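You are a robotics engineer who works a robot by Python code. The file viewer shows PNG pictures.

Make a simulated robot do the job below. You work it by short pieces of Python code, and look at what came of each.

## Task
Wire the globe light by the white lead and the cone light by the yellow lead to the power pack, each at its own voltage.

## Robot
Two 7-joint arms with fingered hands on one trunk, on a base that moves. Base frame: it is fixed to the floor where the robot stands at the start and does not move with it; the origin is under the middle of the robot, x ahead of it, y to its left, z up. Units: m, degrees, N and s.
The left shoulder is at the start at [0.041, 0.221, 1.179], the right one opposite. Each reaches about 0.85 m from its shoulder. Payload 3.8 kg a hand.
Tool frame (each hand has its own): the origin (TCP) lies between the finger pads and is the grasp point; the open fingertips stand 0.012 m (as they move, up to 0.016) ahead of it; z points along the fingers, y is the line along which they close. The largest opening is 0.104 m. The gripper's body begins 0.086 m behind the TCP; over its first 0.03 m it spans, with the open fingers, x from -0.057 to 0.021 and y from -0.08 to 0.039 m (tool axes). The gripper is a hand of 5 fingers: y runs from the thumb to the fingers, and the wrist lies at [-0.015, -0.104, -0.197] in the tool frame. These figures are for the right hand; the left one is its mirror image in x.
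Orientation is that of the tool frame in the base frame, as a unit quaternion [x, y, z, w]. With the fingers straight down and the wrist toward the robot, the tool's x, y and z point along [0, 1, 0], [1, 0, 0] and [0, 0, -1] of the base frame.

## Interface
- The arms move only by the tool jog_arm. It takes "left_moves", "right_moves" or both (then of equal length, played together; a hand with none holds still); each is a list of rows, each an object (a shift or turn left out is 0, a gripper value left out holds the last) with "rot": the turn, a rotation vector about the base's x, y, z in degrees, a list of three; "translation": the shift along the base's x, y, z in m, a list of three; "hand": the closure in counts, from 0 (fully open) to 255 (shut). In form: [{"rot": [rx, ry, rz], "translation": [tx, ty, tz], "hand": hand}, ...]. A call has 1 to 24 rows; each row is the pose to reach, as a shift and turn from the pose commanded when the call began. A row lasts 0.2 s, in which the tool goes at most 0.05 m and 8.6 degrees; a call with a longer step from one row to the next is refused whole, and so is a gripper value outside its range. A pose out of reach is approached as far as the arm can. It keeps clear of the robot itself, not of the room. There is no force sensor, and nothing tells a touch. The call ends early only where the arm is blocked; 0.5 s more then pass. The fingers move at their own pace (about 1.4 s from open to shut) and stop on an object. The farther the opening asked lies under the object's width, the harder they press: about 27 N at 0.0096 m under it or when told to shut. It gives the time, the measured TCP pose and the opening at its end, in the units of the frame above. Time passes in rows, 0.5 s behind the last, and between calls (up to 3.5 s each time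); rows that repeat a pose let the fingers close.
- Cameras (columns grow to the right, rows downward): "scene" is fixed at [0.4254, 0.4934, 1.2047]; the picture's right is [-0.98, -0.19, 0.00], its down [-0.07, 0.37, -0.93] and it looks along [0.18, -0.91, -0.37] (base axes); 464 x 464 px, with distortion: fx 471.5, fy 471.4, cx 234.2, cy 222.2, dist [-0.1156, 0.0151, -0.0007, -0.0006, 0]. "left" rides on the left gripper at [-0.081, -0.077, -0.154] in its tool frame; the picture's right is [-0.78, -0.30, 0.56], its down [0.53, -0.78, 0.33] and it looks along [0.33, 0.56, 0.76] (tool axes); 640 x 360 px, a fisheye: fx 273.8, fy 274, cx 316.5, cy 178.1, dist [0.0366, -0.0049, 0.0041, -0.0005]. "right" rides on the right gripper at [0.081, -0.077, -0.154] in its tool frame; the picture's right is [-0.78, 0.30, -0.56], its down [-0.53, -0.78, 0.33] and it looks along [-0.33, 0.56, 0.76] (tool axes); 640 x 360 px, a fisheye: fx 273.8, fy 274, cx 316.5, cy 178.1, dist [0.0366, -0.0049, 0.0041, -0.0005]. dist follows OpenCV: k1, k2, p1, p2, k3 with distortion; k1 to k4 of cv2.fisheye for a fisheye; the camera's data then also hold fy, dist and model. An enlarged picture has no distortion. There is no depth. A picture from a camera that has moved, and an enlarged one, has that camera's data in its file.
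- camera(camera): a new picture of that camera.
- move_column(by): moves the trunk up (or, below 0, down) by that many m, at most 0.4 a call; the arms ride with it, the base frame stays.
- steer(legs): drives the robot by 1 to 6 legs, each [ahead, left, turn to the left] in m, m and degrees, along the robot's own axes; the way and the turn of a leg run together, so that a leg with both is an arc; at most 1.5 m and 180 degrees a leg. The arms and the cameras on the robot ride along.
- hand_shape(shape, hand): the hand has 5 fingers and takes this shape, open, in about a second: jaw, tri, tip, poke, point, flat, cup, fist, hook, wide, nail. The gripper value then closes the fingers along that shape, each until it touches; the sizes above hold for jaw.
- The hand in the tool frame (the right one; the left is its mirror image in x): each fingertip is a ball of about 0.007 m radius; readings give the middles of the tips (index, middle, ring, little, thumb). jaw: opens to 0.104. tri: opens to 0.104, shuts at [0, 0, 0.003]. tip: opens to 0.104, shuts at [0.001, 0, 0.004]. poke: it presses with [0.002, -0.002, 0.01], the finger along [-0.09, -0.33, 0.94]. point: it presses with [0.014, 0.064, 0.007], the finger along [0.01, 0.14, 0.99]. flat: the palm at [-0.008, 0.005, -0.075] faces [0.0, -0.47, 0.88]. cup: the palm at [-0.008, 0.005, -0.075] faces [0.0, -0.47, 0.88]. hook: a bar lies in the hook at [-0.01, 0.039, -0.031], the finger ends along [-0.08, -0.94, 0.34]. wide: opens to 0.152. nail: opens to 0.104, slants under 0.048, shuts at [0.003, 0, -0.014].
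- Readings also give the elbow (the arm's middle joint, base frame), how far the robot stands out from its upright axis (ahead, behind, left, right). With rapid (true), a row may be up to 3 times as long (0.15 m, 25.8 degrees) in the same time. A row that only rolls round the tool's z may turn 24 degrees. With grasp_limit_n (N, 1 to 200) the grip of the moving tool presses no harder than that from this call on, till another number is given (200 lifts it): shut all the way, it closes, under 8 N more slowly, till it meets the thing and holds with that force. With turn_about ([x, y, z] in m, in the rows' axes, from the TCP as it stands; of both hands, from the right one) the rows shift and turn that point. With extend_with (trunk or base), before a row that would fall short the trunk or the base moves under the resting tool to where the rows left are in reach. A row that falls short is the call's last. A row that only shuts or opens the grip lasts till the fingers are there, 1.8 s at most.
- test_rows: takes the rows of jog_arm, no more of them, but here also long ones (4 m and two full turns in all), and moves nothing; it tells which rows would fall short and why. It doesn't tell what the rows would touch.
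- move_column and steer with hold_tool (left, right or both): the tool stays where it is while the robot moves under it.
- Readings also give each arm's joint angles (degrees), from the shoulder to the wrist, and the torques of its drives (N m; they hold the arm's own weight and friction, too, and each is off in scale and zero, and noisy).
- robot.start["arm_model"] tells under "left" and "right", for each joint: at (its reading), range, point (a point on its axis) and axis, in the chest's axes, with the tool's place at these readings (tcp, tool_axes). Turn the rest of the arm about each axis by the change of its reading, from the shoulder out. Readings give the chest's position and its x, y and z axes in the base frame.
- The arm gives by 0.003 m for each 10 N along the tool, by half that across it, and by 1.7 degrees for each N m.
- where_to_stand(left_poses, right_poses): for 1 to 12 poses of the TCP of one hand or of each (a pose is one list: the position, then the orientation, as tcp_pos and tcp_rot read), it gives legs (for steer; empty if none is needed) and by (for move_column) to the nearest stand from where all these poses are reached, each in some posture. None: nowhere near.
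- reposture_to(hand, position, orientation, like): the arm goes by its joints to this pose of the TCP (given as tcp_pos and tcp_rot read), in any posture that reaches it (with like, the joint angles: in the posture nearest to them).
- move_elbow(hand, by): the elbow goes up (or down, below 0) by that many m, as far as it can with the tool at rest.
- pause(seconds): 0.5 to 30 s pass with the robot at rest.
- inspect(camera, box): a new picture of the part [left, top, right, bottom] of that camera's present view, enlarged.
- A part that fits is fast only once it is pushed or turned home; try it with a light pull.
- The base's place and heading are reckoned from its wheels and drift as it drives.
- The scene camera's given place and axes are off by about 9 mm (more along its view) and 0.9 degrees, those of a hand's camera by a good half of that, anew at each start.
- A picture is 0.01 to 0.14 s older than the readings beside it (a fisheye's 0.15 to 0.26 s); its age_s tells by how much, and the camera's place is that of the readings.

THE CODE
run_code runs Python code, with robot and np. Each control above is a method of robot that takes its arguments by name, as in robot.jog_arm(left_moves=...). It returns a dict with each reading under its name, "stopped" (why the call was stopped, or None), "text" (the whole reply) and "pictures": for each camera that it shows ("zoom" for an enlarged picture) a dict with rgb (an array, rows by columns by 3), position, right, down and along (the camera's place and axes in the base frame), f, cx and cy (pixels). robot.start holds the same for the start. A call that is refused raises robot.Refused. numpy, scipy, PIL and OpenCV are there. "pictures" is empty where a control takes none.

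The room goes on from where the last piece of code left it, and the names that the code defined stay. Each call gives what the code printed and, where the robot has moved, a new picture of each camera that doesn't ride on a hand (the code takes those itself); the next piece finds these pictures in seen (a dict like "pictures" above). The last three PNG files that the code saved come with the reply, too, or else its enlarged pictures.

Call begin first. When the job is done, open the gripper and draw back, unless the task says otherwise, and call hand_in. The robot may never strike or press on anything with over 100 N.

Request:
begin()

```text
The code runs in /workdir/runs/start0.
clock: 0.0
left_tcp_pos: [0.4875, 0.0432, 1.0125]
left_tcp_rot: [0.707, 0.707, 0.0, 0.0]
left_finger_gap: 0.1036
left_shape: jaw
left_fingertips: [[-0.006, 0.0581, 0.0027], [0.0113, 0.0591, 0.0041], [0.028, 0.0593, -0.0009], [0.043, 0.0575, -0.0194], [-0.0003, -0.0591, 0.0019]]
left_joint angles: [42.3, 0.6, -29.2, 115.9, 0.1, -114.9, 29.2]
left_joint torques: [11.48, -2.96, 2.06, 4.32, -0.3, 0.64, -0.03]
left_elbow: [0.2335, 0.2099, 0.9583]
right_tcp_pos: [0.4327, -0.4105, 1.0281]
right_tcp_rot: [0.708, 0.707, 0.0, 0.0]
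right_finger_gap: 0.1034
right_shape: jaw
right_fingertips: [[0.0058, 0.0584, 0.0028], [-0.0113, 0.0588, 0.0048], [-0.0281, 0.0594, 0.0004], [-0.0424, 0.0572, -0.0193], [0.0, -0.0585, 0.002]]
right_joint angles: [-9.6, 68.5, 35.8, 121.6, 69.0, -81.2, 18.0]
right_joint torques: [6.26, 11.37, 7.18, 1.25, -0.32, 0.81, -0.05]
right_elbow: [0.0392, -0.4987, 1.0883]
trunk travel left (down, up): [-0.255, 0.201]
robot x, y, heading: [0.003, 0.0015, 0.0]
stands out: [0.564, 0.316, 0.29, 0.57]
chest position: [0.0011, -0.0005, 1.1841]
chest axes: [[0.9942, 0.0, -0.1074], [0.0, 1.0, 0.0001], [0.1074, -0.0001, 0.9942]]
at 0 s; pictures: scene
```

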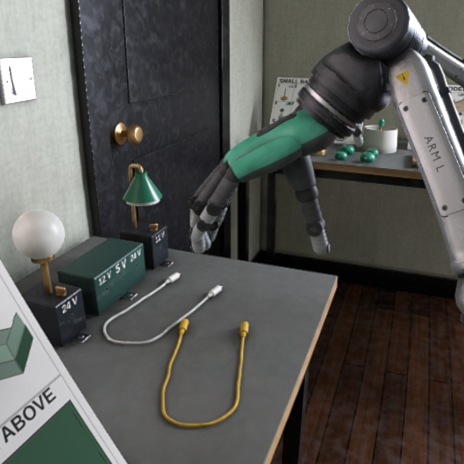

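```python
from PIL import Image
import json
print({k:v for k,v in robot.start.items() if k not in('pictures','text')})
def save(p,name,scale=1):
    im=Image.fromarray(np.asarray(p['rgb']).astype(np.uint8))
    if scale!=1: im=im.resize((int(im.width*scale),int(im.height*scale)),Image.LANCZOS)
    im.save(name)
r=robot.inspect(camera='scene',box=[0,150,240,390]); save(r['pictures']['zoom'],'a.png')
print({k:v for k,v in r['pictures']['zoom'].items() if k!='rgb'}, r['pictures']['zoom']['rgb'].shape)
r=robot.camera(camera='left'); save(r['pictures']['left'],'b.png',2)
print({k:v for k,v in r['pictures']['left'].items() if k!='rgb'})
r=robot.camera(camera='right'); save(r['pictures']['right'],'c.png',2)
print({k:v for k,v in r['pictures']['right'].items() if k!='rgb'})
```

```text
{'stopped': None, 'clock': 0.0, 'left_tcp_pos': [0.4875, 0.0432, 1.0125], 'left_tcp_rot': [0.707, 0.707, 0.0, 0.0], 'left_finger_gap': 0.1036, 'left_shape': 'jaw', 'left_fingertips': [[-0.006, 0.0581, 0.0027], [0.0113, 0.0591, 0.0041], [0.028, 0.0593, -0.0009], [0.043, 0.0575, -0.0194], [-0.0003, -0.0591, 0.0019]], 'left_joint angles': [42.3, 0.6, -29.2, 115.9, 0.1, -114.9, 29.2], 'left_joint torques': [11.48, -2.96, 2.06, 4.32, -0.3, 0.64, -0.03], 'left_elbow': [0.2335, 0.2099, 0.9583], 'right_tcp_pos': [0.4327, -0.4105, 1.0281], 'right_tcp_rot': [0.708, 0.707, 0.0, 0.0], 'right_finger_gap': 0.1034, 'right_shape': 'jaw', 'right_fingertips': [[0.0058, 0.0584, 0.0028], [-0.0113, 0.0588, 0.0048], [-0.0281, 0.0594, 0.0004], [-0.0424, 0.0572, -0.0193], [0.0, -0.0585, 0.002]], 'right_joint angles': [-9.6, 68.5, 35.8, 121.6, 69.0, -81.2, 18.0], 'right_joint torques': [6.26, 11.37, 7.18, 1.25, -0.32, 0.81, -0.05], 'right_elbow': [0.0392, -0.4987, 1.0883], 'trunk travel left (down, up)': [-0.255, 0.201],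 'robot x, y, heading': [0.003, 0.0015, 0.0], 'stands out': [0.564, 0.316, 0.29, 0.57], 'chest position': [0.0011, -0.0005, 1.1841], 'chest axes': [[0.9942, 0.0, -0.1074], [0.0, 1.0, 0.0001], [0.1074, -0.0001, 0.9942]], 'arm_model': {'left': {'at': [42.28, 0.57, -29.2, 115.88, 0.07, -114.86, 29.25], 'range': [[-66.0, 170.0], [-23.0, 147.0], [-147.0, 147.0], [2.0, 144.0], [-164.0, 164.0], [-115.0, 115.0], [-172.0, 172.0]], 'point': [[0.0398, 0.1522, 0.0002], [0.0398, 0.2212, 0.0002], [0.0987, 0.2221, -0.0646], [0.2555, 0.2097, -0.1985], [0.3122, 0.1571, -0.1216], [0.3769, 0.0583, 0.0675], [0.4145, 0.0583, 0.0274]], 'axis': [[0.0, -1.0, 0.0001], [0.7397, 0.0001, 0.6729], [-0.6729, -0.0098, 0.7397], [-0.3551, -0.8729, -0.3346], [-0.29, 0.4432, -0.8482], [-0.3562, -0.8726, -0.3341], [-0.684, -0.0001, 0.7295]], 'slides': [False, False, False, False, False, False, False], 'tcp': [0.5019, 0.0433, -0.1174], 'tool_axes': [[-0.0003, 1.0, -0.0001], [0.9942, 0.0003, 0.1073], [0.1073, 0.0, -0.9942]]}, 'right': {'at': [-9.56, 68.54, 35.75, 121.6, 68.96, -81.2, 18.01], 'range': [[-66.0, 170.0], [-23.0, 147.0], [-147.0, 147.0], [2.0, 144.0], [-164.0, 164.0], [-115.0, 115.0], [-172.0, 172.0]], 'point': [[0.0397, -0.1519, 0.0003], [0.0397, -0.221, 0.0003], [0.0344, -0.3025, -0.0313], [0.0484, -0.4991, -0.0932], [0.1436, -0.4938, -0.0403], [0.3198, -0.4256, 0.0782], [0.3574, -0.4256, 0.038]], 'axis': [[0.0, -1.0, 0.0001], [-0.9862, 0.0, 0.1658], [-0.0607, -0.9307, -0.3607], [-0.4509, -0.2968, 0.8418], [0.7903, 0.3056, 0.5311], [0.2253, -0.951, 0.212], [0.684, -0.0006, -0.7295]], 'slides': [False, False, False, False, False, False, False], 'tcp': [0.4448, -0.4107, -0.1068], 'tool_axes': [[0.0003, 1.0, -0.0005], [0.9942, -0.0002, 0.1073], [0.1073, -0.0005, -0.9942]]}}}
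{'position': array([0.4254, 0.4934, 1.2047]), 'right': array([-0.9814, -0.1918,  0.    ]), 'down': array([-0.0714,  0.3655, -0.9281]), 'along': array([ 0.178 , -0.9108, -0.3724]), 'f': 871.7, 'cx': 452.9, 'cy': 138.2, 'age_s': 0.035} (464, 464, 3)
{'position': array([ 0.411 , -0.0393,  1.166 ]), 'right': array([-0.2967, -0.7768, -0.5554]), 'down': array([-0.777 ,  0.5346, -0.3325]), 'along': array([ 0.5552,  0.333 , -0.7621]), 'f': 273.8, 'cx': 316.5, 'cy': 178.1, 'fy': 274.0, 'dist': array([ 0.0366, -0.0049,  0.0041, -0.0005]), 'model': 'fisheye', 'age_s': 0.183}
{'position': array([ 0.3549, -0.329 ,  1.1831]), 'right': array([ 0.2964, -0.7765,  0.556 ]), 'down': array([-0.7779, -0.534 , -0.3312]), 'along': array([ 0.5542, -0.3344, -0.7623]), 'f': 273.8, 'cx': 316.5, 'cy': 178.1, 'fy': 274.0, 'dist': array([ 0.0366, -0.0049,  0.0041, -0.0005]), 'model': 'fisheye', 'age_s': 0.219}
at 0 s; pictures: a.png, b.png, c.png
```

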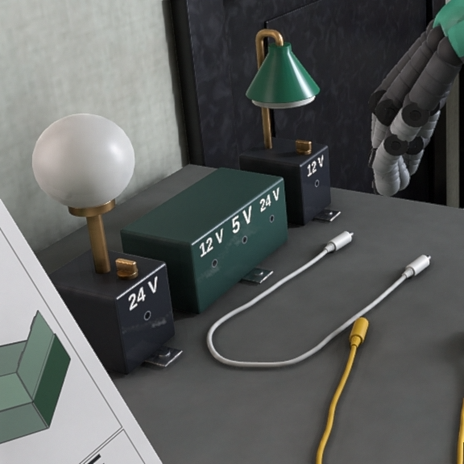

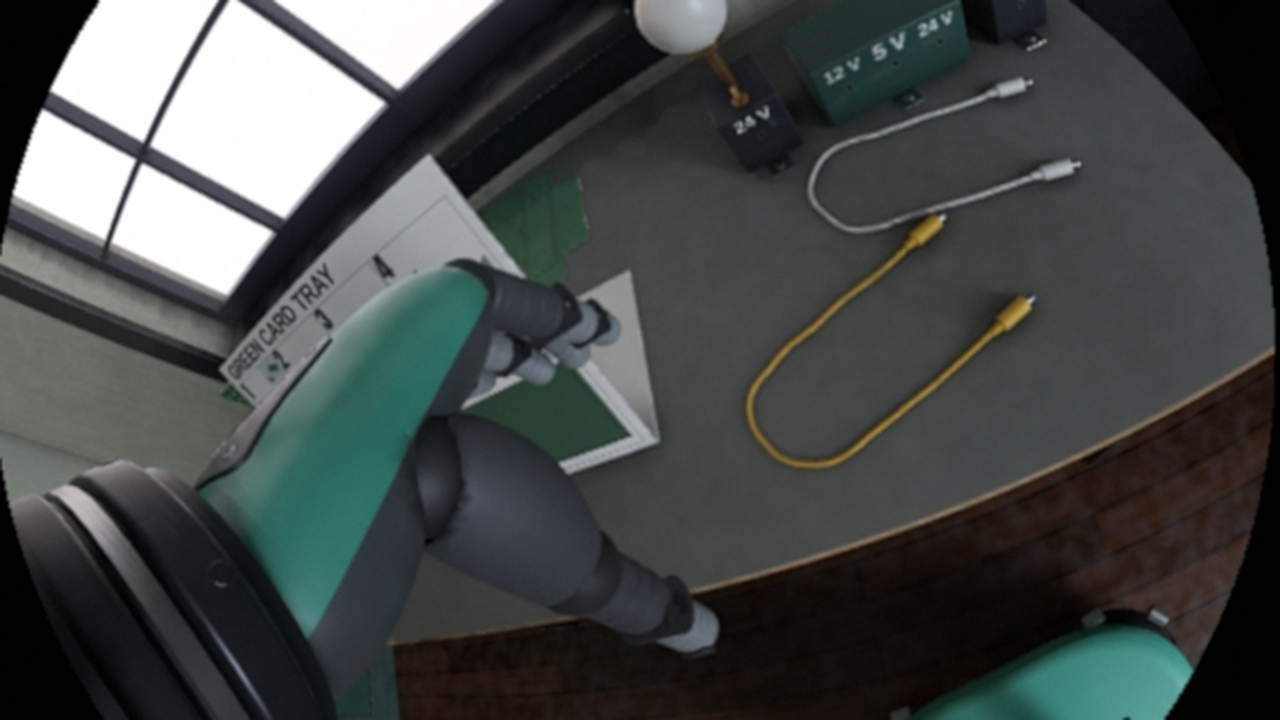

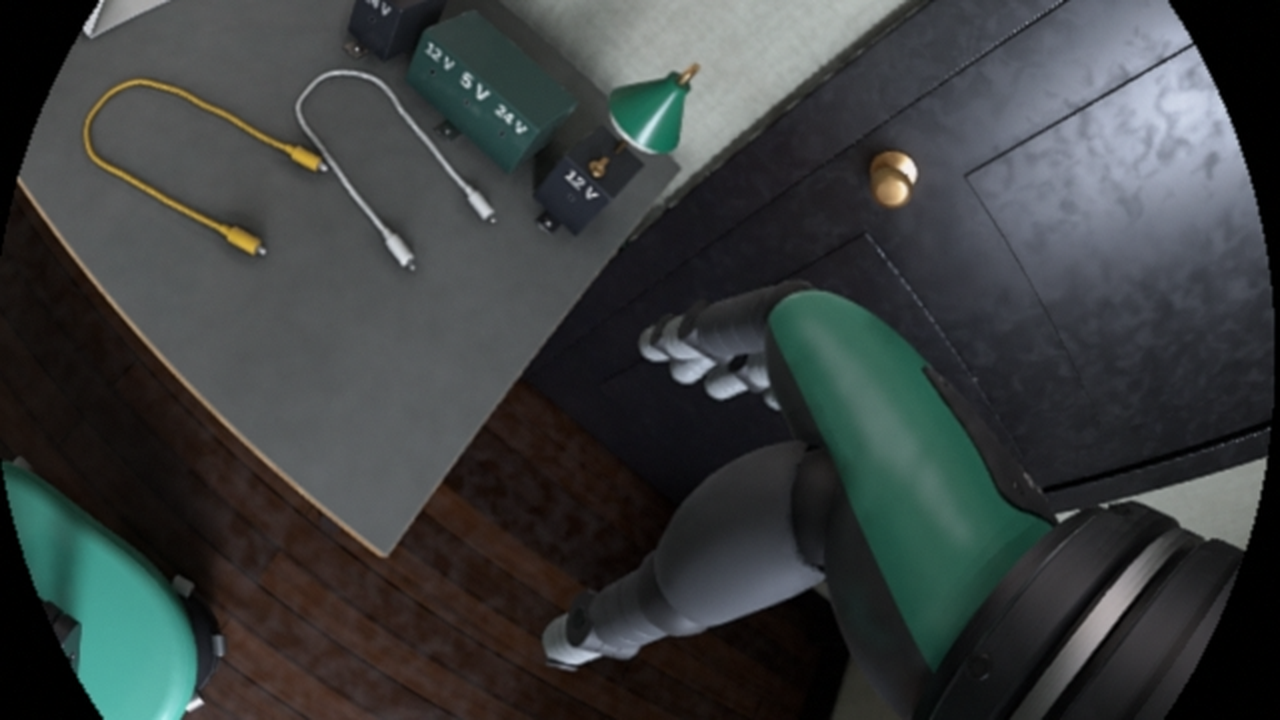

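```python
import cv2
from scipy.spatial.transform import Rotation as Rot
def ray(p,u,v):
    f=p['f']; fy=p.get('fy',f)
    if 'dist' in p and p.get('dist') is not None:
        K=np.array([[f,0,p['cx']],[0,fy,p['cy']],[0,0,1.]])
        pt=np.array([[[u,v]]],float)
        if p.get('model')=='fisheye':
            x,y=cv2.fisheye.undistortPoints(pt,K,np.array(p['dist'],float))[0,0]
        else:
            x,y=cv2.undistortPoints(pt,K,np.array(p['dist'],float))[0,0]
    else:
        x=(u-p['cx'])/f; y=(v-p['cy'])/fy
    d=x*np.array(p['right'])+y*np.array(p['down'])+np.array(p['along'])
    return np.array(p['position'],float), d/np.linalg.norm(d)
def proj(p,X):
    X=np.atleast_2d(X)-np.array(p['position'])
    c=np.stack([X@np.array(p['right']),X@np.array(p['down']),X@np.array(p['along'])],1)
    f=p['f']; fy=p.get('fy',f)
    K=np.array([[f,0,p['cx']],[0,fy,p['cy']],[0,0,1.]])
    if 'dist' in p and p.get('dist') is not None:
        if p.get('model')=='fisheye':
            return cv2.fisheye.projectPoints(c.reshape(-1,1,3),np.zeros(3),np.zeros(3),K,np.array(p['dist'],float))[0][:,0]
        return cv2.projectPoints(c.reshape(-1,1,3),np.zeros(3),np.zeros(3),K,np.array(p['dist'],float))[0][:,0]
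    return np.stack([c[:,0]/c[:,2]*f+p['cx'],c[:,1]/c[:,2]*fy+p['cy']],1)
def tri(*rays):
    A=np.zeros((3,3));b=np.zeros(3)
    for o,d in rays:
        M=np.eye(3)-np.outer(d,d);A+=M;b+=M@o
    X=np.linalg.solve(A,b)
    return X,[round(float(np.linalg.norm(np.cross(X-o,d))),4) for o,d in rays]
def onz(r,z):
    o,d=r; return o+d*(z-o[2])/d[2]
np.set_printoptions(precision=4,suppress=True)
L0=robot.camera(camera='left')['pictures']['left']; R0=robot.camera(camera='right')['pictures']['right']; S0=robot.camera(camera='scene')['pictures']['scene']
print({k:v for k,v in S0.items() if k!='rgb'})
pts={'w1':((1012,88),(481,205),(173,278)),'w2':((1057,169),(399,250),(215,291)),'y1':((927,230),(306,158),(184,326)),'y2':((1014,313),(243,240),(244,329))}
for k,(a,b,c) in pts.items():
    print(k,tri(ray(L0,a[0]/2,a[1]/2),ray(R0,b[0]/2,b[1]/2)),tri(ray(L0,a[0]/2,a[1]/2),ray(R0,b[0]/2,b[1]/2),ray(S0,*c)))
ZL=robot.inspect(camera='left',box=[340,0,550,130])['pictures']['zoom']; save(ZL,'a.png',2)
ZR=robot.inspect(camera='right',box=[140,0,360,140])['pictures']['zoom']; save(ZR,'b.png',2)
ZS=robot.inspect(camera='scene',box=[40,220,180,360])['pictures']['zoom']; save(ZS,'c.png',2)
print(ZL['rgb'].shape,ZR['rgb'].shape)
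```

```text
{'position': array([0.4254, 0.4934, 1.2047]), 'right': array([-0.9814, -0.1918,  0.    ]), 'down': array([-0.0714,  0.3655, -0.9281]), 'along': array([ 0.178 , -0.9108, -0.3724]), 'f': 471.5, 'cx': 234.2, 'cy': 222.2, 'fy': 471.4, 'dist': array([-0.1156,  0.0151, -0.0007, -0.0006,  0.    ]), 'model': 'radial', 'age_s': 0.035}
w1 (array([ 0.7094, -0.3058,  0.7623]), [0.0019, 0.0019]) (array([ 0.712 , -0.3067,  0.7531]), [0.0064, 0.0025, 0.0077])
w2 (array([ 0.6155, -0.2707,  0.7624]), [0.0028, 0.0028]) (array([ 0.6168, -0.2712,  0.7532]), [0.007, 0.002, 0.0072])
y1 (array([ 0.6397, -0.1467,  0.7615]), [0.0023, 0.0023]) (array([ 0.6409, -0.1455,  0.7535]), [0.0061, 0.002, 0.0067])
y2 (array([ 0.5395, -0.1586,  0.7621]), [0.0025, 0.0025]) (array([ 0.5401, -0.1573,  0.7524]), [0.0063, 0.0025, 0.0061])
(640, 640, 3) (640, 640, 3)
at 0 s; pictures: a.png, b.png, c.png
```

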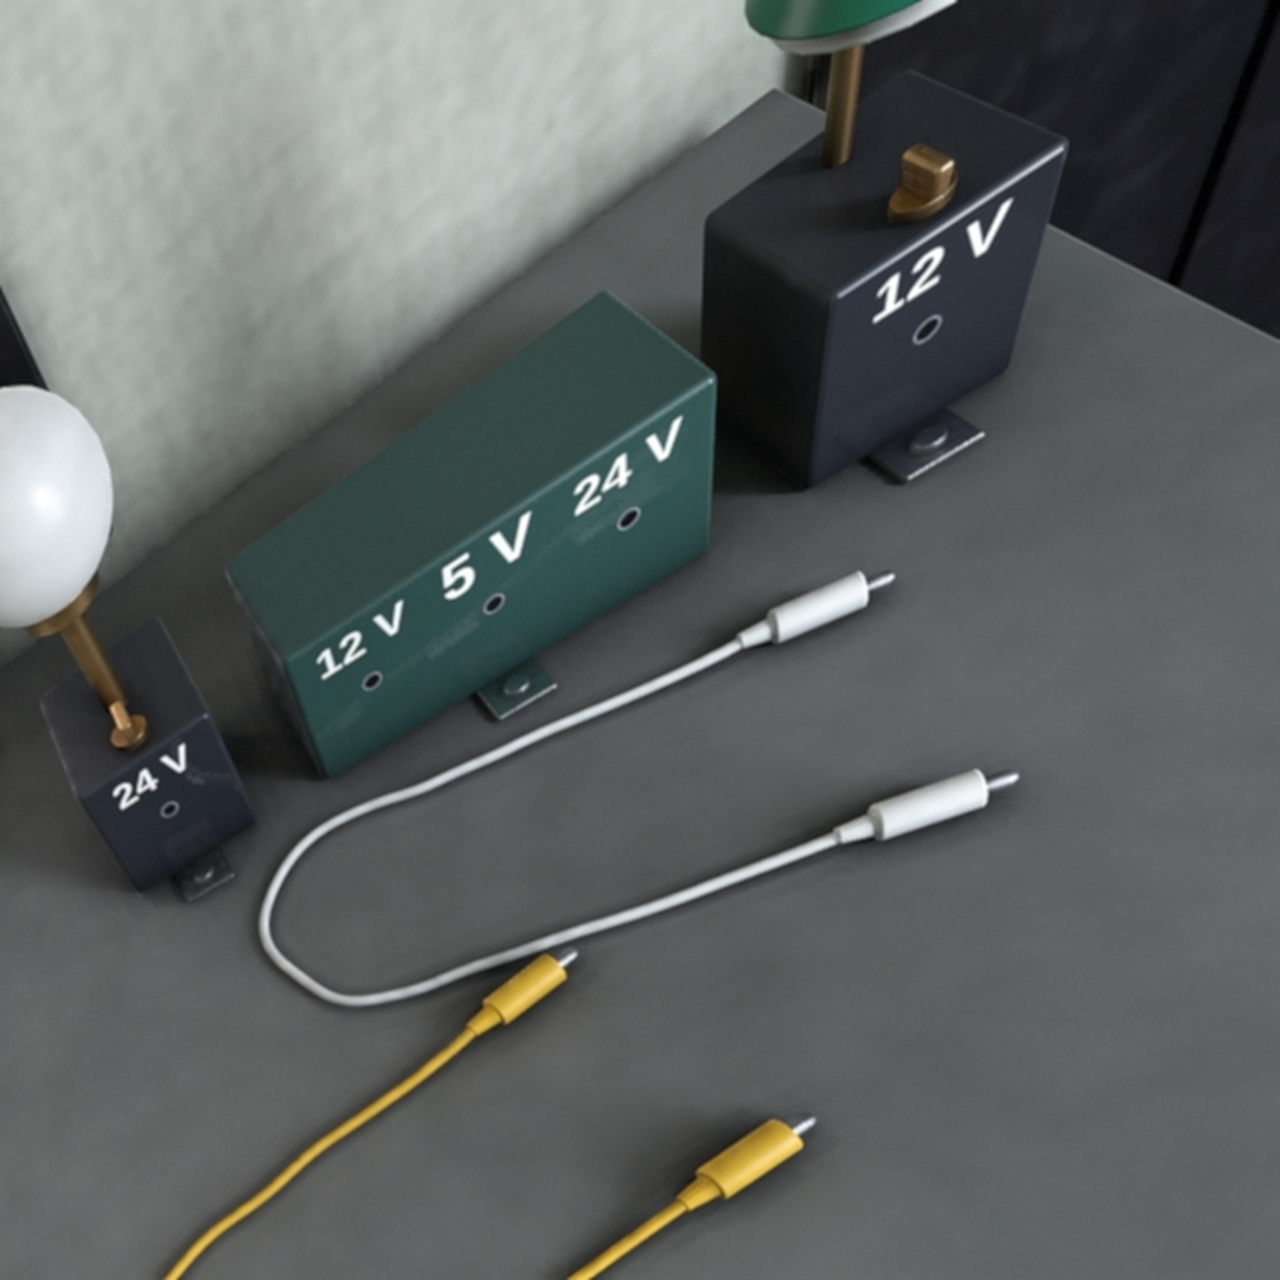

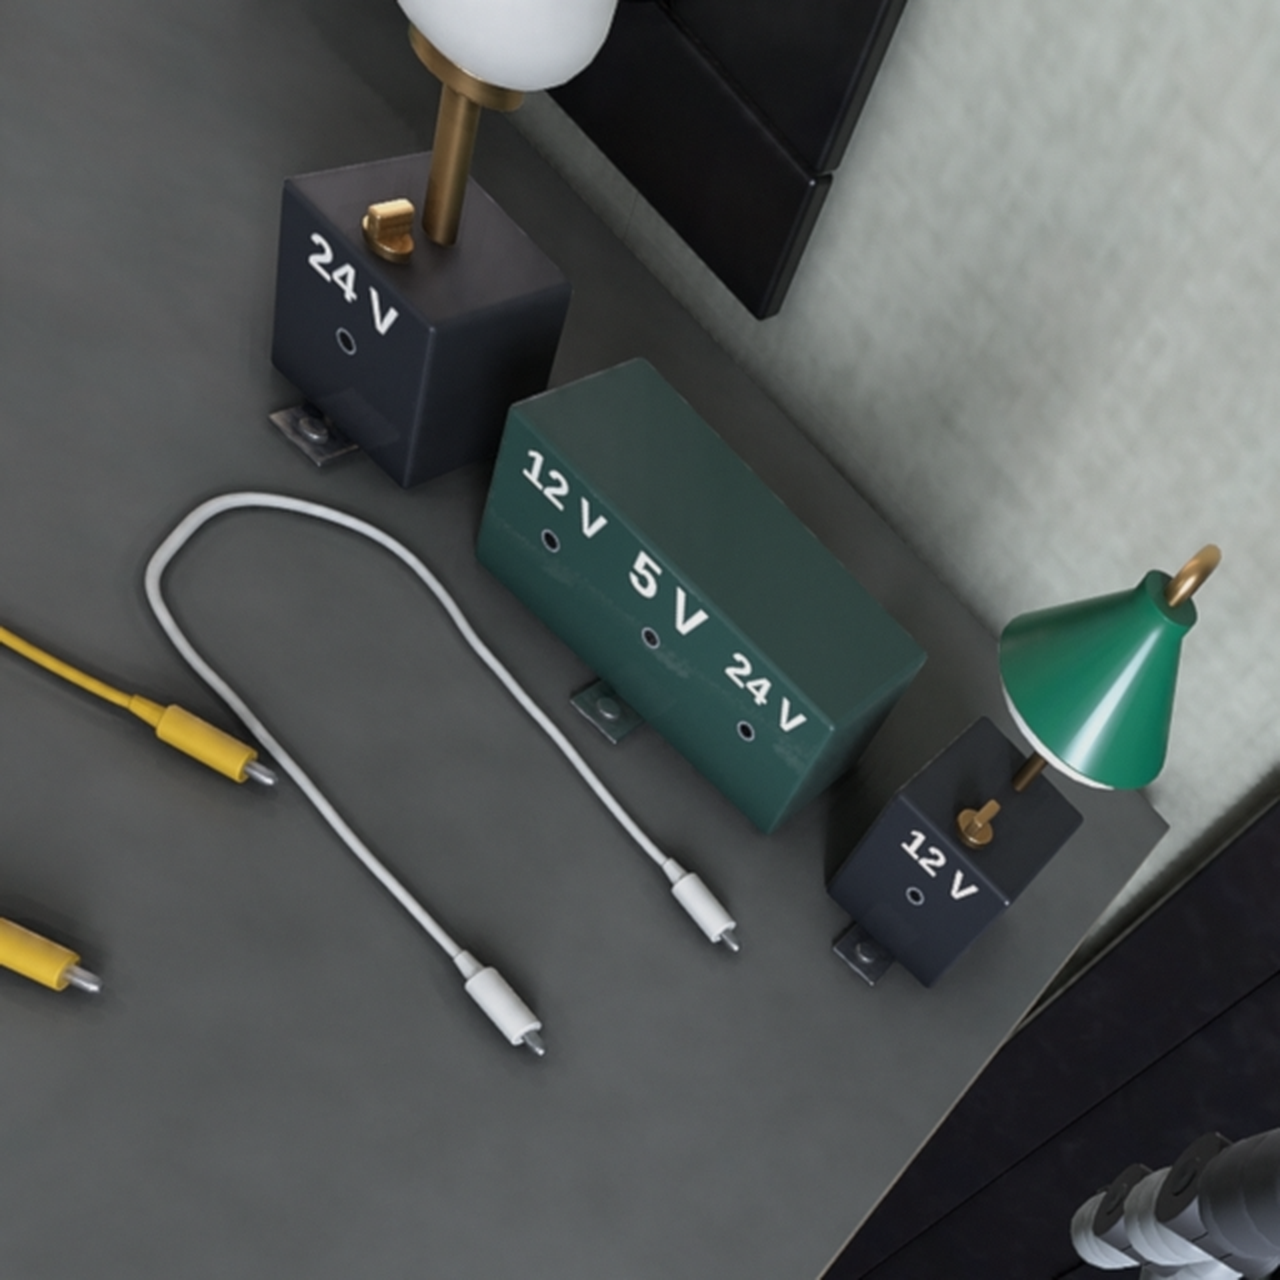

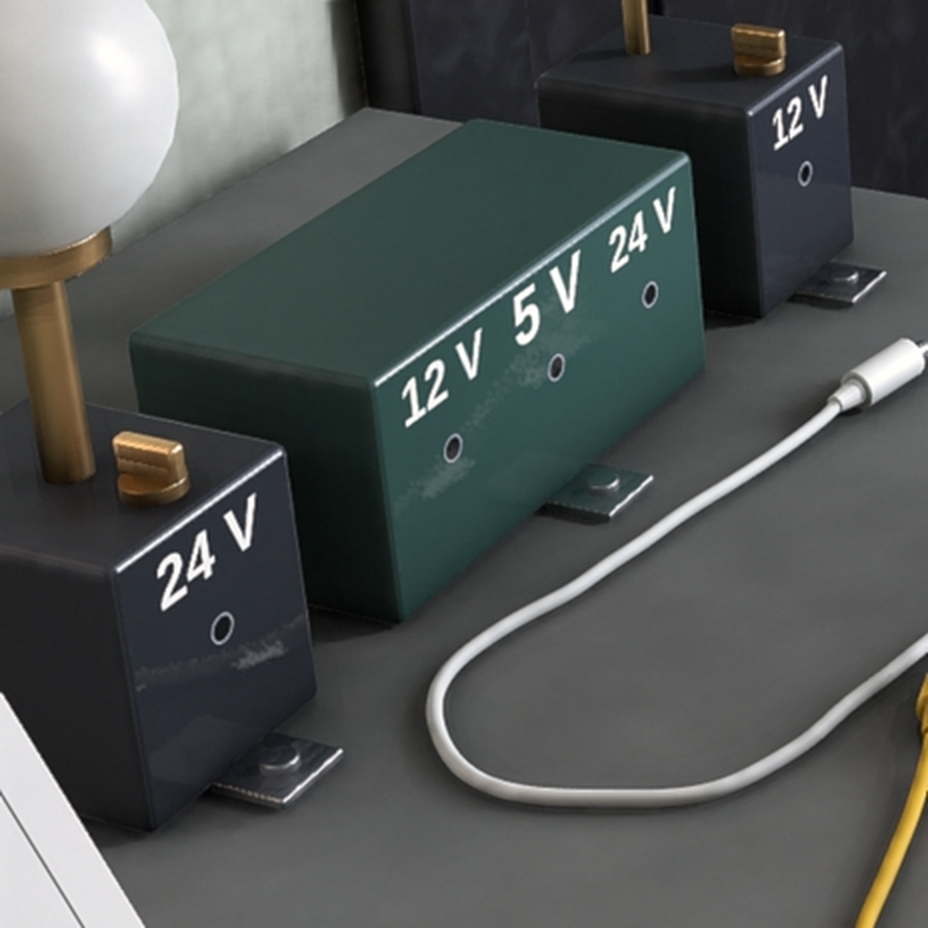

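```python
P={'globe':((169,809),(346,341),(222,628)),'p12':((372,681),(550,540),(453,448)),'p5':((494,603),(651,637),(556,367)),'p24':((629,518),(745,731),(650,294)),'cone':((927,330),(914,896),(805,173)),
'packTL':((288,657),(513,407),(374,383)),'packTR':((714,378),(833,727),(689,157)),'packBL':((328,776),(477,553),(402,620)),'packBR':((708,549),(768,832),(704,369)),
'globeTL':((83,793),(287,181),(116,566)),'globeTR':((206,715),(432,330),(284,447)),'globeBR':((254,820),(406,486),(316,692)),'globeBL':((141,889),(273,360),(153,828)),
'coneTL':((836,294),(901,795),(752,112)),'coneTR':((1066,145),(1008,903),(843,45)),'coneBL':((808,485),(828,888),(762,317)),'coneBR':((1008,368),(929,986),(852,243)),
'w1tip':((893,577),(737,948),None),'w1front':((865,587),(724,933),None),'w1back':((772,626),(682,881),None),
'w2tip':((1017,777),(542,1053),None),'w2front':((984,786),(528,1034),None),'w2back':((875,823),(479,979),None),
'y1tip':((576,955),(275,780),None),'y1front':((556,967),(246,765),None),'y1back':((494,1008),(166,720),None),'y2tip':((814,1121),(100,986),None),'y2front':((791,1135),(66,972),None)}
X0={}
for k,(a,b,c) in P.items():
    rs=[ray(ZL,a[0]/2,a[1]/2),ray(ZR,b[0]/2,b[1]/2)]
    X0[k]=tri(*rs)[0]
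    print(k,tri(*rs), tri(*rs,ray(ZS,c[0]/2,c[1]/2)) if c else '')
```

```text
globe (array([ 0.8083, -0.0849,  0.7939]), [0.0023, 0.0023]) (array([ 0.8093, -0.0838,  0.789 ]), [0.0054, 0.001, 0.006])
p12 (array([ 0.7922, -0.1797,  0.7941]), [0.0023, 0.0023]) (array([ 0.793 , -0.1792,  0.7888]), [0.0058, 0.0013, 0.0068])
p5 (array([ 0.7843, -0.2298,  0.7942]), [0.0022, 0.0022]) (array([ 0.7848, -0.2296,  0.7888]), [0.006, 0.0016, 0.0073])
p24 (array([ 0.7755, -0.2796,  0.7941]), [0.0026, 0.0026]) (array([ 0.776 , -0.2797,  0.7885]), [0.0064, 0.0013, 0.0075])
cone (array([ 0.7602, -0.3744,  0.7936]), [0.0026, 0.0026]) (array([ 0.7599, -0.3749,  0.7882]), [0.0068, 0.0015, 0.0081])
packTL (array([ 0.7968, -0.1527,  0.8302]), [0.0025, 0.0025]) (array([ 0.7985, -0.1518,  0.8241]), [0.0062, 0.0015, 0.0072])
packTR (array([ 0.7725, -0.3083,  0.8279]), [0.0021, 0.0021]) (array([ 0.7722, -0.3084,  0.8229]), [0.0062, 0.002, 0.0081])
packBL (array([ 0.7983, -0.1521,  0.7573]), [0.0019, 0.0019]) (array([ 0.7996, -0.1512,  0.7507]), [0.006, 0.0021, 0.0076])
packBR (array([ 0.7724, -0.3086,  0.7563]), [0.0018, 0.0018]) (array([ 0.7738, -0.3091,  0.7484]), [0.0066, 0.0029, 0.009])
globeTL (array([ 0.8124, -0.0566,  0.8306]), [0.0024, 0.0024]) (array([ 0.8151, -0.0548,  0.8246]), [0.0057, 0.0013, 0.0061])
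globeTR (array([ 0.805 , -0.1161,  0.8269]), [0.0023, 0.0023]) (array([ 0.8048, -0.1155,  0.8232]), [0.0054, 0.0007, 0.006])
globeBR (array([ 0.8064, -0.1162,  0.7552]), [0.0022, 0.0022]) (array([ 0.8065, -0.1154,  0.75  ]), [0.0059, 0.0015, 0.0072])
globeBL (array([ 0.8137, -0.0554,  0.7576]), [0.0021, 0.0021]) (array([ 0.8165, -0.0535,  0.7505]), [0.0056, 0.0017, 0.0064])
coneTL (array([ 0.767, -0.345,  0.828]), [0.0026, 0.0026]) (array([ 0.7656, -0.345 ,  0.8234]), [0.007, 0.0018, 0.0087])
coneTR (array([ 0.7569, -0.4058,  0.827 ]), [0.0023, 0.0023]) (array([ 0.7554, -0.4059,  0.8227]), [0.0066, 0.0019, 0.0085])
coneBL (array([ 0.7672, -0.3435,  0.7569]), [0.0022, 0.0022]) (array([ 0.7673, -0.344 ,  0.75  ]), [0.007, 0.0025, 0.0093])
coneBR (array([ 0.7569, -0.4058,  0.7556]), [0.0019, 0.0019]) (array([ 0.7573, -0.407 ,  0.7481]), [0.0069, 0.003, 0.0095])
w1tip (array([ 0.7039, -0.326 ,  0.7602]), [0.0021, 0.0021]) 
w1front (array([ 0.7063, -0.3184,  0.761 ]), [0.0025, 0.0025]) 
w1back (array([ 0.7163, -0.2931,  0.7608]), [0.0026, 0.0026]) 
w2tip (array([ 0.6087, -0.2911,  0.7604]), [0.0022, 0.0022]) 
w2front (array([ 0.6116, -0.2835,  0.7616]), [0.0022, 0.0022]) 
w2back (array([ 0.6219, -0.2588,  0.7592]), [0.0026, 0.0026]) 
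y1tip (array([ 0.6429, -0.1681,  0.7593]), [0.0011, 0.0011]) 
y1front (array([ 0.641 , -0.1596,  0.7613]), [0.002, 0.002]) 
y1back (array([ 0.6393, -0.1342,  0.7614]), [0.003, 0.003]) 
y2tip (array([ 0.5421, -0.1799,  0.76  ]), [0.0012, 0.0012]) 
y2front (array([ 0.5403, -0.1717,  0.7617]), [0.0018, 0.0018])
at 0 s; pictures: none, as the robot has not moved
```

```python
ims=[]
for sh in ['jaw','tri','tip','nail']:
    r=robot.hand_shape(shape=sh,hand='left')
    print(sh,r['left_finger_gap'],r['left_fingertips'])
    for h in [180,222]:
        r=robot.jog_arm(left_moves=[{'hand':h}])
        print('  ',h,r['left_finger_gap'],r['left_fingertips'])
    z=robot.inspect(camera='scene',box=[170,130,350,310])['pictures']['zoom']['rgb']
    z2=robot.inspect(camera='left',box=[220,100,400,280])['pictures']['zoom']['rgb']
    ims.append(np.vstack([z,cv2.resize(z2,(464,464))]))
Image.fromarray(np.hstack(ims)).save('a.png')
print(r['text'])
```

```text
jaw 0.1036 [[-0.006, 0.0581, 0.0027], [0.0113, 0.0591, 0.0041], [0.028, 0.0593, -0.0009], [0.043, 0.0575, -0.0194], [-0.0003, -0.0591, 0.0019]]
   180 0.0314 [[-0.0055, 0.0223, 0.004], [0.0112, 0.0221, 0.0038], [0.0266, 0.023, -0.0004], [0.0429, 0.0253, -0.012], [-0.0002, -0.0228, 0.0033]]
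   222 0.0111 [[-0.0062, 0.0126, 0.0041], [0.0111, 0.0127, 0.0041], [0.0269, 0.0142, 0.0001], [0.0428, 0.0165, -0.0122], [0.0004, -0.0122, 0.003]]
tri 0.095 [[-0.009, 0.0566, 0.0024], [0.0091, 0.0578, 0.0034], [0.025, -0.0079, -0.0514], [0.0366, -0.0089, -0.057], [0.0001, -0.0592, 0.0016]]
   180 0.0294 [[-0.0079, 0.0221, 0.0036], [0.0093, 0.0224, 0.0036], [0.0254, -0.0069, -0.054], [0.0359, -0.0083, -0.0625], [-0.0005, -0.0225, 0.0034]]
   222 0.0144 [[-0.0078, 0.0077, 0.0022], [0.0088, 0.0102, 0.002], [0.0247, -0.007, -0.0575], [0.0372, -0.0082, -0.0646], [-0.0011, -0.005, 0.0]]
tip 0.0995 [[-0.0005, 0.0538, 0.0038], [0.0087, -0.0051, -0.0438], [0.0248, -0.007, -0.0567], [0.0367, -0.0076, -0.0626], [-0.0001, -0.0587, 0.0026]]
   180 0.031 [[-0.0007, 0.0213, 0.0045], [0.0094, -0.0038, -0.0463], [0.0248, -0.007, -0.0567], [0.0367, -0.0076, -0.0626], [0.0007, -0.0242, 0.0032]]
   222 0.0135 [[-0.0002, 0.0125, 0.003], [0.0094, -0.0038, -0.0463], [0.0248, -0.007, -0.0567], [0.0367, -0.0076, -0.0626], [0.0006, -0.0154, 0.0037]]
nail 0.0951 [[0.0008, 0.0546, 0.0034], [0.0094, -0.0038, -0.0463], [0.0248, -0.007, -0.0567], [0.0367, -0.0076, -0.0626], [0.0004, -0.0574, 0.001]]
   180 0.0298 [[-0.0026, 0.0212, -0.0138], [0.0097, -0.0033, -0.0473], [0.0248, -0.007, -0.0567], [0.0356, -0.0078, -0.0627], [-0.0021, -0.0227, -0.0143]]
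   222 0.0134 [[-0.003, 0.0124, -0.0136], [0.0097, -0.0033, -0.0473], [0.0248, -0.007, -0.0567], [0.0356, -0.0078, -0.0627], [-0.0032, -0.0154, -0.0164]]
clock: 16.1
left_tcp_pos: [0.4875, 0.0432, 1.0125]
left_tcp_rot: [0.707, 0.707, 0.0, 0.0]
left_finger_gap: 0.0134
left_shape: nail
left_fingertips: [[-0.003, 0.0124, -0.0136], [0.0097, -0.0033, -0.0473], [0.0248, -0.007, -0.0567], [0.0356, -0.0078, -0.0627], [-0.0032, -0.0154, -0.0164]]
left_joint angles: [42.3, 0.6, -29.2, 115.9, 0.1, -114.9, 29.2]
left_joint torques: [11.53, -3.01, 2.04, 4.48, -0.28, 0.57, 0.01]
left_elbow: [0.2335, 0.2099, 0.9583]
right_tcp_pos: [0.4327, -0.4105, 1.0281]
right_tcp_rot: [0.708, 0.707, 0.0, 0.0]
right_finger_gap: 0.1034
right_shape: jaw
right_fingertips: [[0.0058, 0.0584, 0.0028], [-0.0113, 0.0588, 0.0048], [-0.0281, 0.0594, 0.0004], [-0.0424, 0.0572, -0.0193], [0.0, -0.0585, 0.002]]
right_joint angles: [-9.6, 68.5, 35.8, 121.6, 69.0, -81.2, 18.0]
right_joint torques: [5.96, 11.41, 7.31, 0.78, -0.36, 0.84, -0.08]
right_elbow: [0.0392, -0.4987, 1.0883]
left joints allow a turn about the tool's z of: [220.0, 0.0]
trunk travel left (down, up): [-0.255, 0.201]
robot x, y, heading: [0.003, 0.0015, 0.0]
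stands out: [0.545, 0.316, 0.29, 0.57]
chest position: [0.0011, -0.0005, 1.1841]
chest axes: [[0.9942, 0.0, -0.1074], [0.0, 1.0, 0.0001], [0.1074, -0.0001, 0.9942]]
at 16 s; pictures: scene, a.png
```

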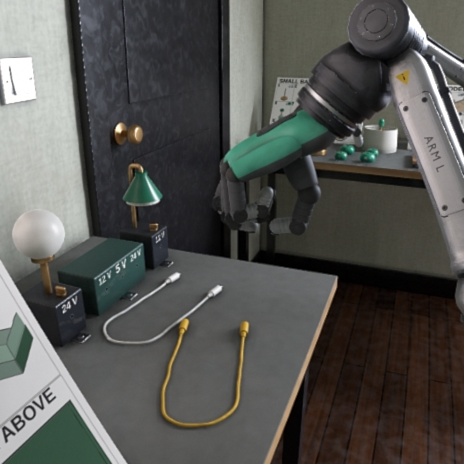

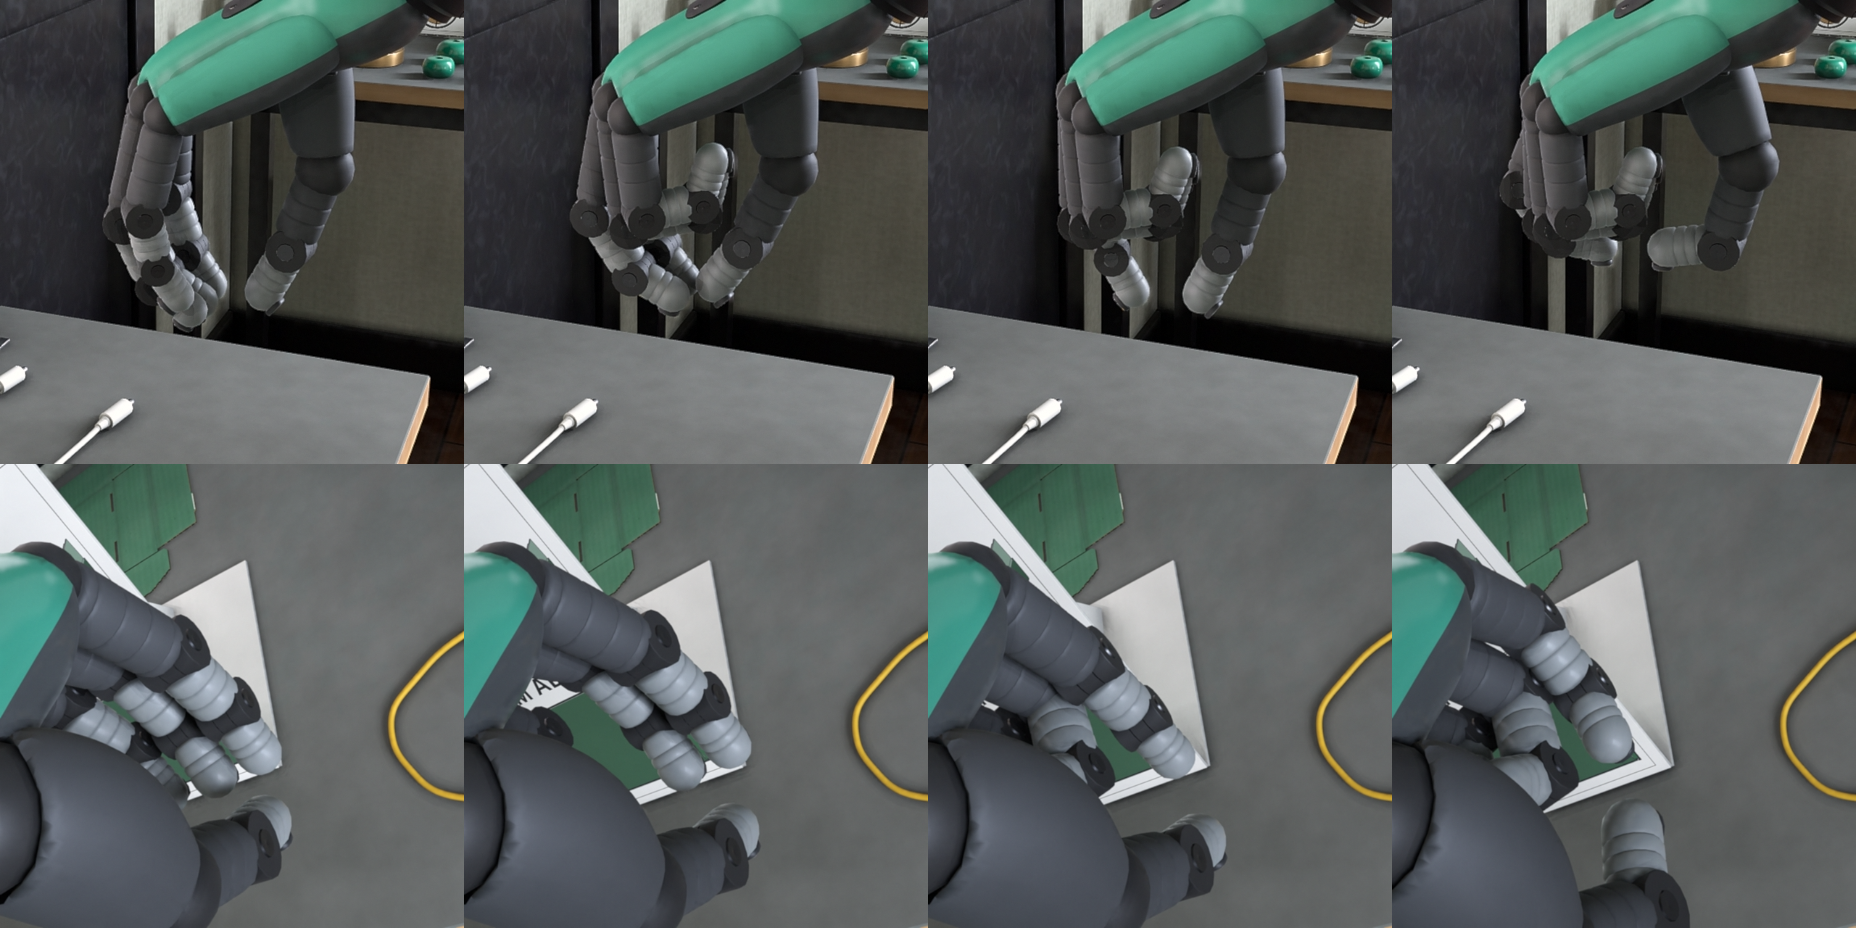

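```python
print('globe',tri(ray(L0,681/2,12/2),ray(S0,38,234),ray(ZR,508/2,-20/2)))
print('cone top',tri(ray(ZR,1168/2,595/2),ray(S0,141,173)))
print('cone bottom',tri(ray(ZR,1085/2,705/2),ray(S0,142,200)))
for k,(p,u,v) in {'corner FR':(R0,385/2,555/2),'front edge':(R0,20/2,183/2),'corner BR':(R0,678/2,168/2),'front L':(L0,395/2,643/2),'sign corner':(L0,658/2,440/2),'sign corner2':(L0,630/2,270/2)}.items():
    print(k,onz(ray(p,u,v),0.753))
print('sign top',tri(ray(L0,430/2,156/2),ray(S0,0,258)))
def Rgrasp(head,pitch,roll=0):
    h=np.radians(head);t=np.radians(pitch)
    a=np.array([np.cos(h),np.sin(h),0]);Z=np.array([0,0,1.])
    z=-np.cos(t)*Z+np.sin(t)*a; x=-(np.cos(t)*a+np.sin(t)*Z); y=np.cross(z,x)
    return Rot.from_rotvec(a*np.radians(roll))*Rot.from_matrix(np.stack([x,y,z],1))
def pose(p,R): return [float(v) for v in p]+[float(v) for v in R.as_quat()]
aF=np.array([np.cos(np.radians(-9.2)),np.sin(np.radians(-9.2)),0])
picks=[pose([0.71,-0.305,0.76],Rgrasp(-103,30)),pose([0.617,-0.27,0.76],Rgrasp(-110,30)),pose([0.64,-0.147,0.76],Rgrasp(-86,30)),pose([0.54,-0.158,0.76],Rgrasp(-86,30))]
ins=[pose(X0[k]-0.015*aF,Rgrasp(-9.2,30)) for k in['globe','p24','p12','cone']]
for name,ps in [('picks',picks),('ins',ins),('all',picks+ins)]:
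    r=robot.where_to_stand(left_poses=ps); print(name,r['text'])
```

```text
globe (array([ 0.8533, -0.0948,  0.9212]), [0.0075, 0.0025, 0.0054])
cone top (array([ 0.7919, -0.3785,  0.9465]), [0.0055, 0.0055])
cone bottom (array([ 0.7962, -0.3817,  0.8873]), [0.0062, 0.0062])
corner FR [ 0.388 -0.387  0.753]
front edge [0.4591 0.0528 0.753 ]
corner BR [ 0.9726 -0.4805  0.753 ]
front L [0.5511 0.596  0.753 ]
sign corner [0.6187 0.1476 0.753 ]
sign corner2 [0.8086 0.1084 0.753 ]
sign top (array([0.754 , 0.1173, 1.0071]), [0.0164, 0.0164])
picks legs: [[0.15, -0.15, 0.0]]
by: -0.1
ins legs: [[0.15, -0.225, 0.0], [0.0, 0.0, -15.0]]
by: -0.2
all legs: [[0.075, -0.375, 0.0]]
by: -0.2
at 16 s; pictures: scene
```

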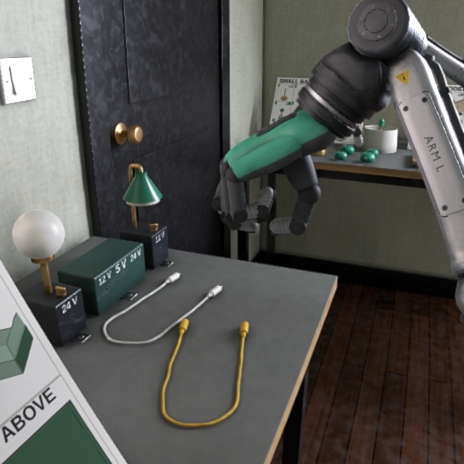

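```python
from scipy.optimize import least_squares
AM=robot.start['arm_model']
def fk(side,q,full=False):
    m=AM[side]; R=np.eye(3); t=np.zeros(3); pts=[]
    for i in range(7):
        ax=np.array(m['axis'][i]); ax=ax/np.linalg.norm(ax); p=np.array(m['point'][i])
        pts.append(R@p+t)
        Ri=Rot.from_rotvec(ax*np.radians(q[i]-m['at'][i])).as_matrix()
        t=R@(p-Ri@p)+t; R=R@Ri
    T=R@np.array(m['tcp'])+t; RT=R@np.array(m['tool_axes']).T
    return (T,RT,np.array(pts)) if full else (T,RT)
def ik(side,p,R,chest,q0=None,w=0.002):
    cp,cR=chest; m=AM[side]; rg=np.array(m['range'])
    pc=cR.T@(np.array(p)-cp); Rc=cR.T@R.as_matrix()
    mid=rg.mean(1); half=(rg[:,1]-rg[:,0])/2
    q0=np.clip(m['at'] if q0 is None else q0,rg[:,0]+1,rg[:,1]-1)
    def f(q):
        T,RT=fk(side,q)
        return np.r_[(T-pc),0.3*Rot.from_matrix(RT@Rc.T).as_rotvec(),w*((q-mid)/half)**3]
    s=least_squares(f,q0,bounds=(rg[:,0],rg[:,1]))
    T,RT,pts=fk(side,s.x,True)
    return s.x,np.linalg.norm(s.fun[:6]),(cR@pts.T).T+cp
cR0=np.array(robot.start['chest axes']).T
for bx,by,hd,dz in [(0.075,-0.375,0,-0.2),(0.1,-0.5,0,-0.12),(0.1,-0.6,10,-0.1),(0.15,-0.65,20,-0.1)]:
    ch=(np.array([bx,by,1.184+dz]),Rot.from_euler('z',hd,degrees=True).as_matrix()@cR0)
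    print(bx,by,hd,dz)
    q=None
    for ps in picks+ins:
        q,e,pts=ik('left',ps[:3],Rot.from_quat(ps[3:]),ch,q)
        print('  ',np.round(q),round(e,4),'elbow',np.round(pts[3],2))
```

```text
0.075 -0.375 0 -0.2
   [ 69.  34. -56.  77.  75. -56.  29.] 0.0 elbow [ 0.35 -0.01  0.88]
   [ 60.  50. -53.  99.  81. -56.  27.] 0.0 elbow [0.29 0.06 0.87]
   [ 53.  65. -47. 103.  73. -50.  46.] 0.0 elbow [0.23 0.1  0.9 ]
   [ 31.  83. -33. 126.  69. -42.  59.] 0.0 elbow [0.16 0.13 0.94]
   [ 61.  12. -20.  66. -14. -90.  96.] 0.0 elbow [ 0.37 -0.1   0.84]
   [ 89.  11. -82.  63.  35. -98. 138.] 0.0 elbow [ 0.4  -0.13  0.95]
   [ 83.  23. -72.  68.  27. -94. 128.] 0.0 elbow [ 0.39 -0.07  0.92]
   [ 91.  -5. -85.  49.  37. -99. 141.] 0.0 elbow [ 0.4  -0.21  0.96]
0.1 -0.5 0 -0.12
   [ 50.  42. -40.  77.  80. -55.   8.] 0.0 elbow [ 0.31 -0.1   0.91]
   [ 31.  55. -27.  95.  88. -58.   2.] 0.0 elbow [ 0.24 -0.05  0.91]
   [ 18.  59. -10.  92.  81. -52.  14.] 0.0 elbow [ 0.2  -0.03  0.92]
   [-13.  48.  22. 114.  73. -60.  15.] 0.0 elbow [ 0.1  -0.06  0.87]
   [ 49.  19.  -6.  68. -13. -76.  88.] 0.0 elbow [ 0.35 -0.19  0.87]
   [ 44.   6. -20.  81. -24. -92. 102.] 0.0 elbow [ 0.34 -0.26  0.85]
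   [ 45.  12. -12.  77. -19. -85.  94.] 0.0 elbow [ 0.34 -0.22  0.85]
   [ 47.   0. -31.  77. -24. -99. 111.] 0.0 elbow [ 0.35 -0.29  0.86]
0.1 -0.6 10 -0.1
   [ 61.  27. -38.  48.  84. -63. -17.] 0.0 elbow [ 0.31 -0.22  0.94]
   [ 47.  44. -35.  70.  93. -67. -19.] 0.0 elbow [ 0.23 -0.16  0.93]
   [ 44.  45. -22.  61.  84. -62. -10.] 0.0 elbow [ 0.22 -0.15  0.93]
   [ 13.  56.  -4.  89.  88. -59.  -3.] 0.0 elbow [ 0.11 -0.13  0.92]
   [ 72.  20. -38.  29.  10. -53.  92.] 0.0 elbow [ 0.35 -0.25  0.99]
   [ 54.  13. -35.  68.  -7. -81. 105.] 0.0 elbow [ 0.32 -0.29  0.9 ]
   [ 59.  18. -31.  56.  -1. -70.  99.] 0.0 elbow [ 0.32 -0.26  0.93]
   [ 53.   7. -42.  71. -10. -90. 113.] 0.0 elbow [ 0.32 -0.32  0.9 ]
0.15 -0.65 20 -0.1
   [ 65.  21. -42.  41.  88. -67. -25.] 0.0 elbow [ 0.32 -0.26  0.95]
   [ 54.  39. -42.  63.  97. -71. -26.] 0.0 elbow [ 0.24 -0.21  0.94]
   [ 55.  37. -29.  49.  86. -66. -20.] 0.0 elbow [ 0.24 -0.21  0.94]
   [ 29.  53. -17.  80.  92. -64. -12.] 0.0 elbow [ 0.12 -0.18  0.92]
   [ 81.  10. -51.  12.  23. -42.  85.] 0.0025 elbow [ 0.37 -0.3   1.02]
   [ 56.  14. -45.  71.   1. -79. 105.] 0.0 elbow [ 0.31 -0.3   0.91]
   [ 63.  18. -44.  55.   9. -66.  99.] 0.0 elbow [ 0.32 -0.28  0.94]
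   [ 54.   8. -49.  77.  -4. -88. 112.] 0.0 elbow [ 0.32 -0.33  0.9 ]
at 16 s; pictures: none, as the robot has not moved
```

```python
r=robot.hand_shape(shape='tip',hand='left')
r=robot.steer(legs=[[0,-0.5,0]])
print(r['text'])
save(robot.camera(camera='left')['pictures']['left'],'a.png',2)
save(robot.camera(camera='right')['pictures']['right'],'b.png',2)
```

```text
clock: 20.9
left_tcp_pos: [0.4899, -0.45, 1.0111]
left_tcp_rot: [0.707, 0.707, 0.001, -0.001]
left_finger_gap: 0.1038
left_shape: tip
left_fingertips: [[0.0005, 0.0582, 0.0022], [0.008, -0.0038, -0.0474], [0.0249, -0.0073, -0.0548], [0.0356, -0.0078, -0.0627], [-0.0001, -0.0602, 0.0018]]
left_joint angles: [42.3, 0.6, -29.2, 115.8, 0.1, -114.8, 29.3]
left_joint torques: [11.29, -3.29, 1.88, 4.43, -0.31, 0.53, 0.01]
left_elbow: [0.2354, -0.2826, 0.9595]
right_tcp_pos: [0.4327, -0.9037, 1.0296]
right_tcp_rot: [0.708, 0.706, 0.0, 0.0]
right_finger_gap: 0.1034
right_shape: jaw
right_fingertips: [[0.0058, 0.0584, 0.0028], [-0.0113, 0.0588, 0.0048], [-0.0281, 0.0594, 0.0004], [-0.0424, 0.0572, -0.0193], [0.0, -0.0585, 0.002]]
right_joint angles: [-9.5, 68.5, 35.8, 121.6, 69.0, -81.2, 18.0]
right_joint torques: [6.37, 11.6, 7.18, 0.99, -0.3, 0.85, -0.09]
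right_elbow: [0.0391, -0.991, 1.0856]
trunk travel left (down, up): [-0.255, 0.201]
robot x, y, heading: [0.0033, -0.488, -0.2]
stands out: [0.556, 0.317, 0.292, 0.57]
chest position: [0.0034, -0.4914, 1.1835]
chest axes: [[0.9942, -0.0011, -0.1074], [0.0012, 1.0, 0.0007], [0.1074, -0.0009, 0.9942]]
at 21 s; pictures: scene, a.png, b.png
```

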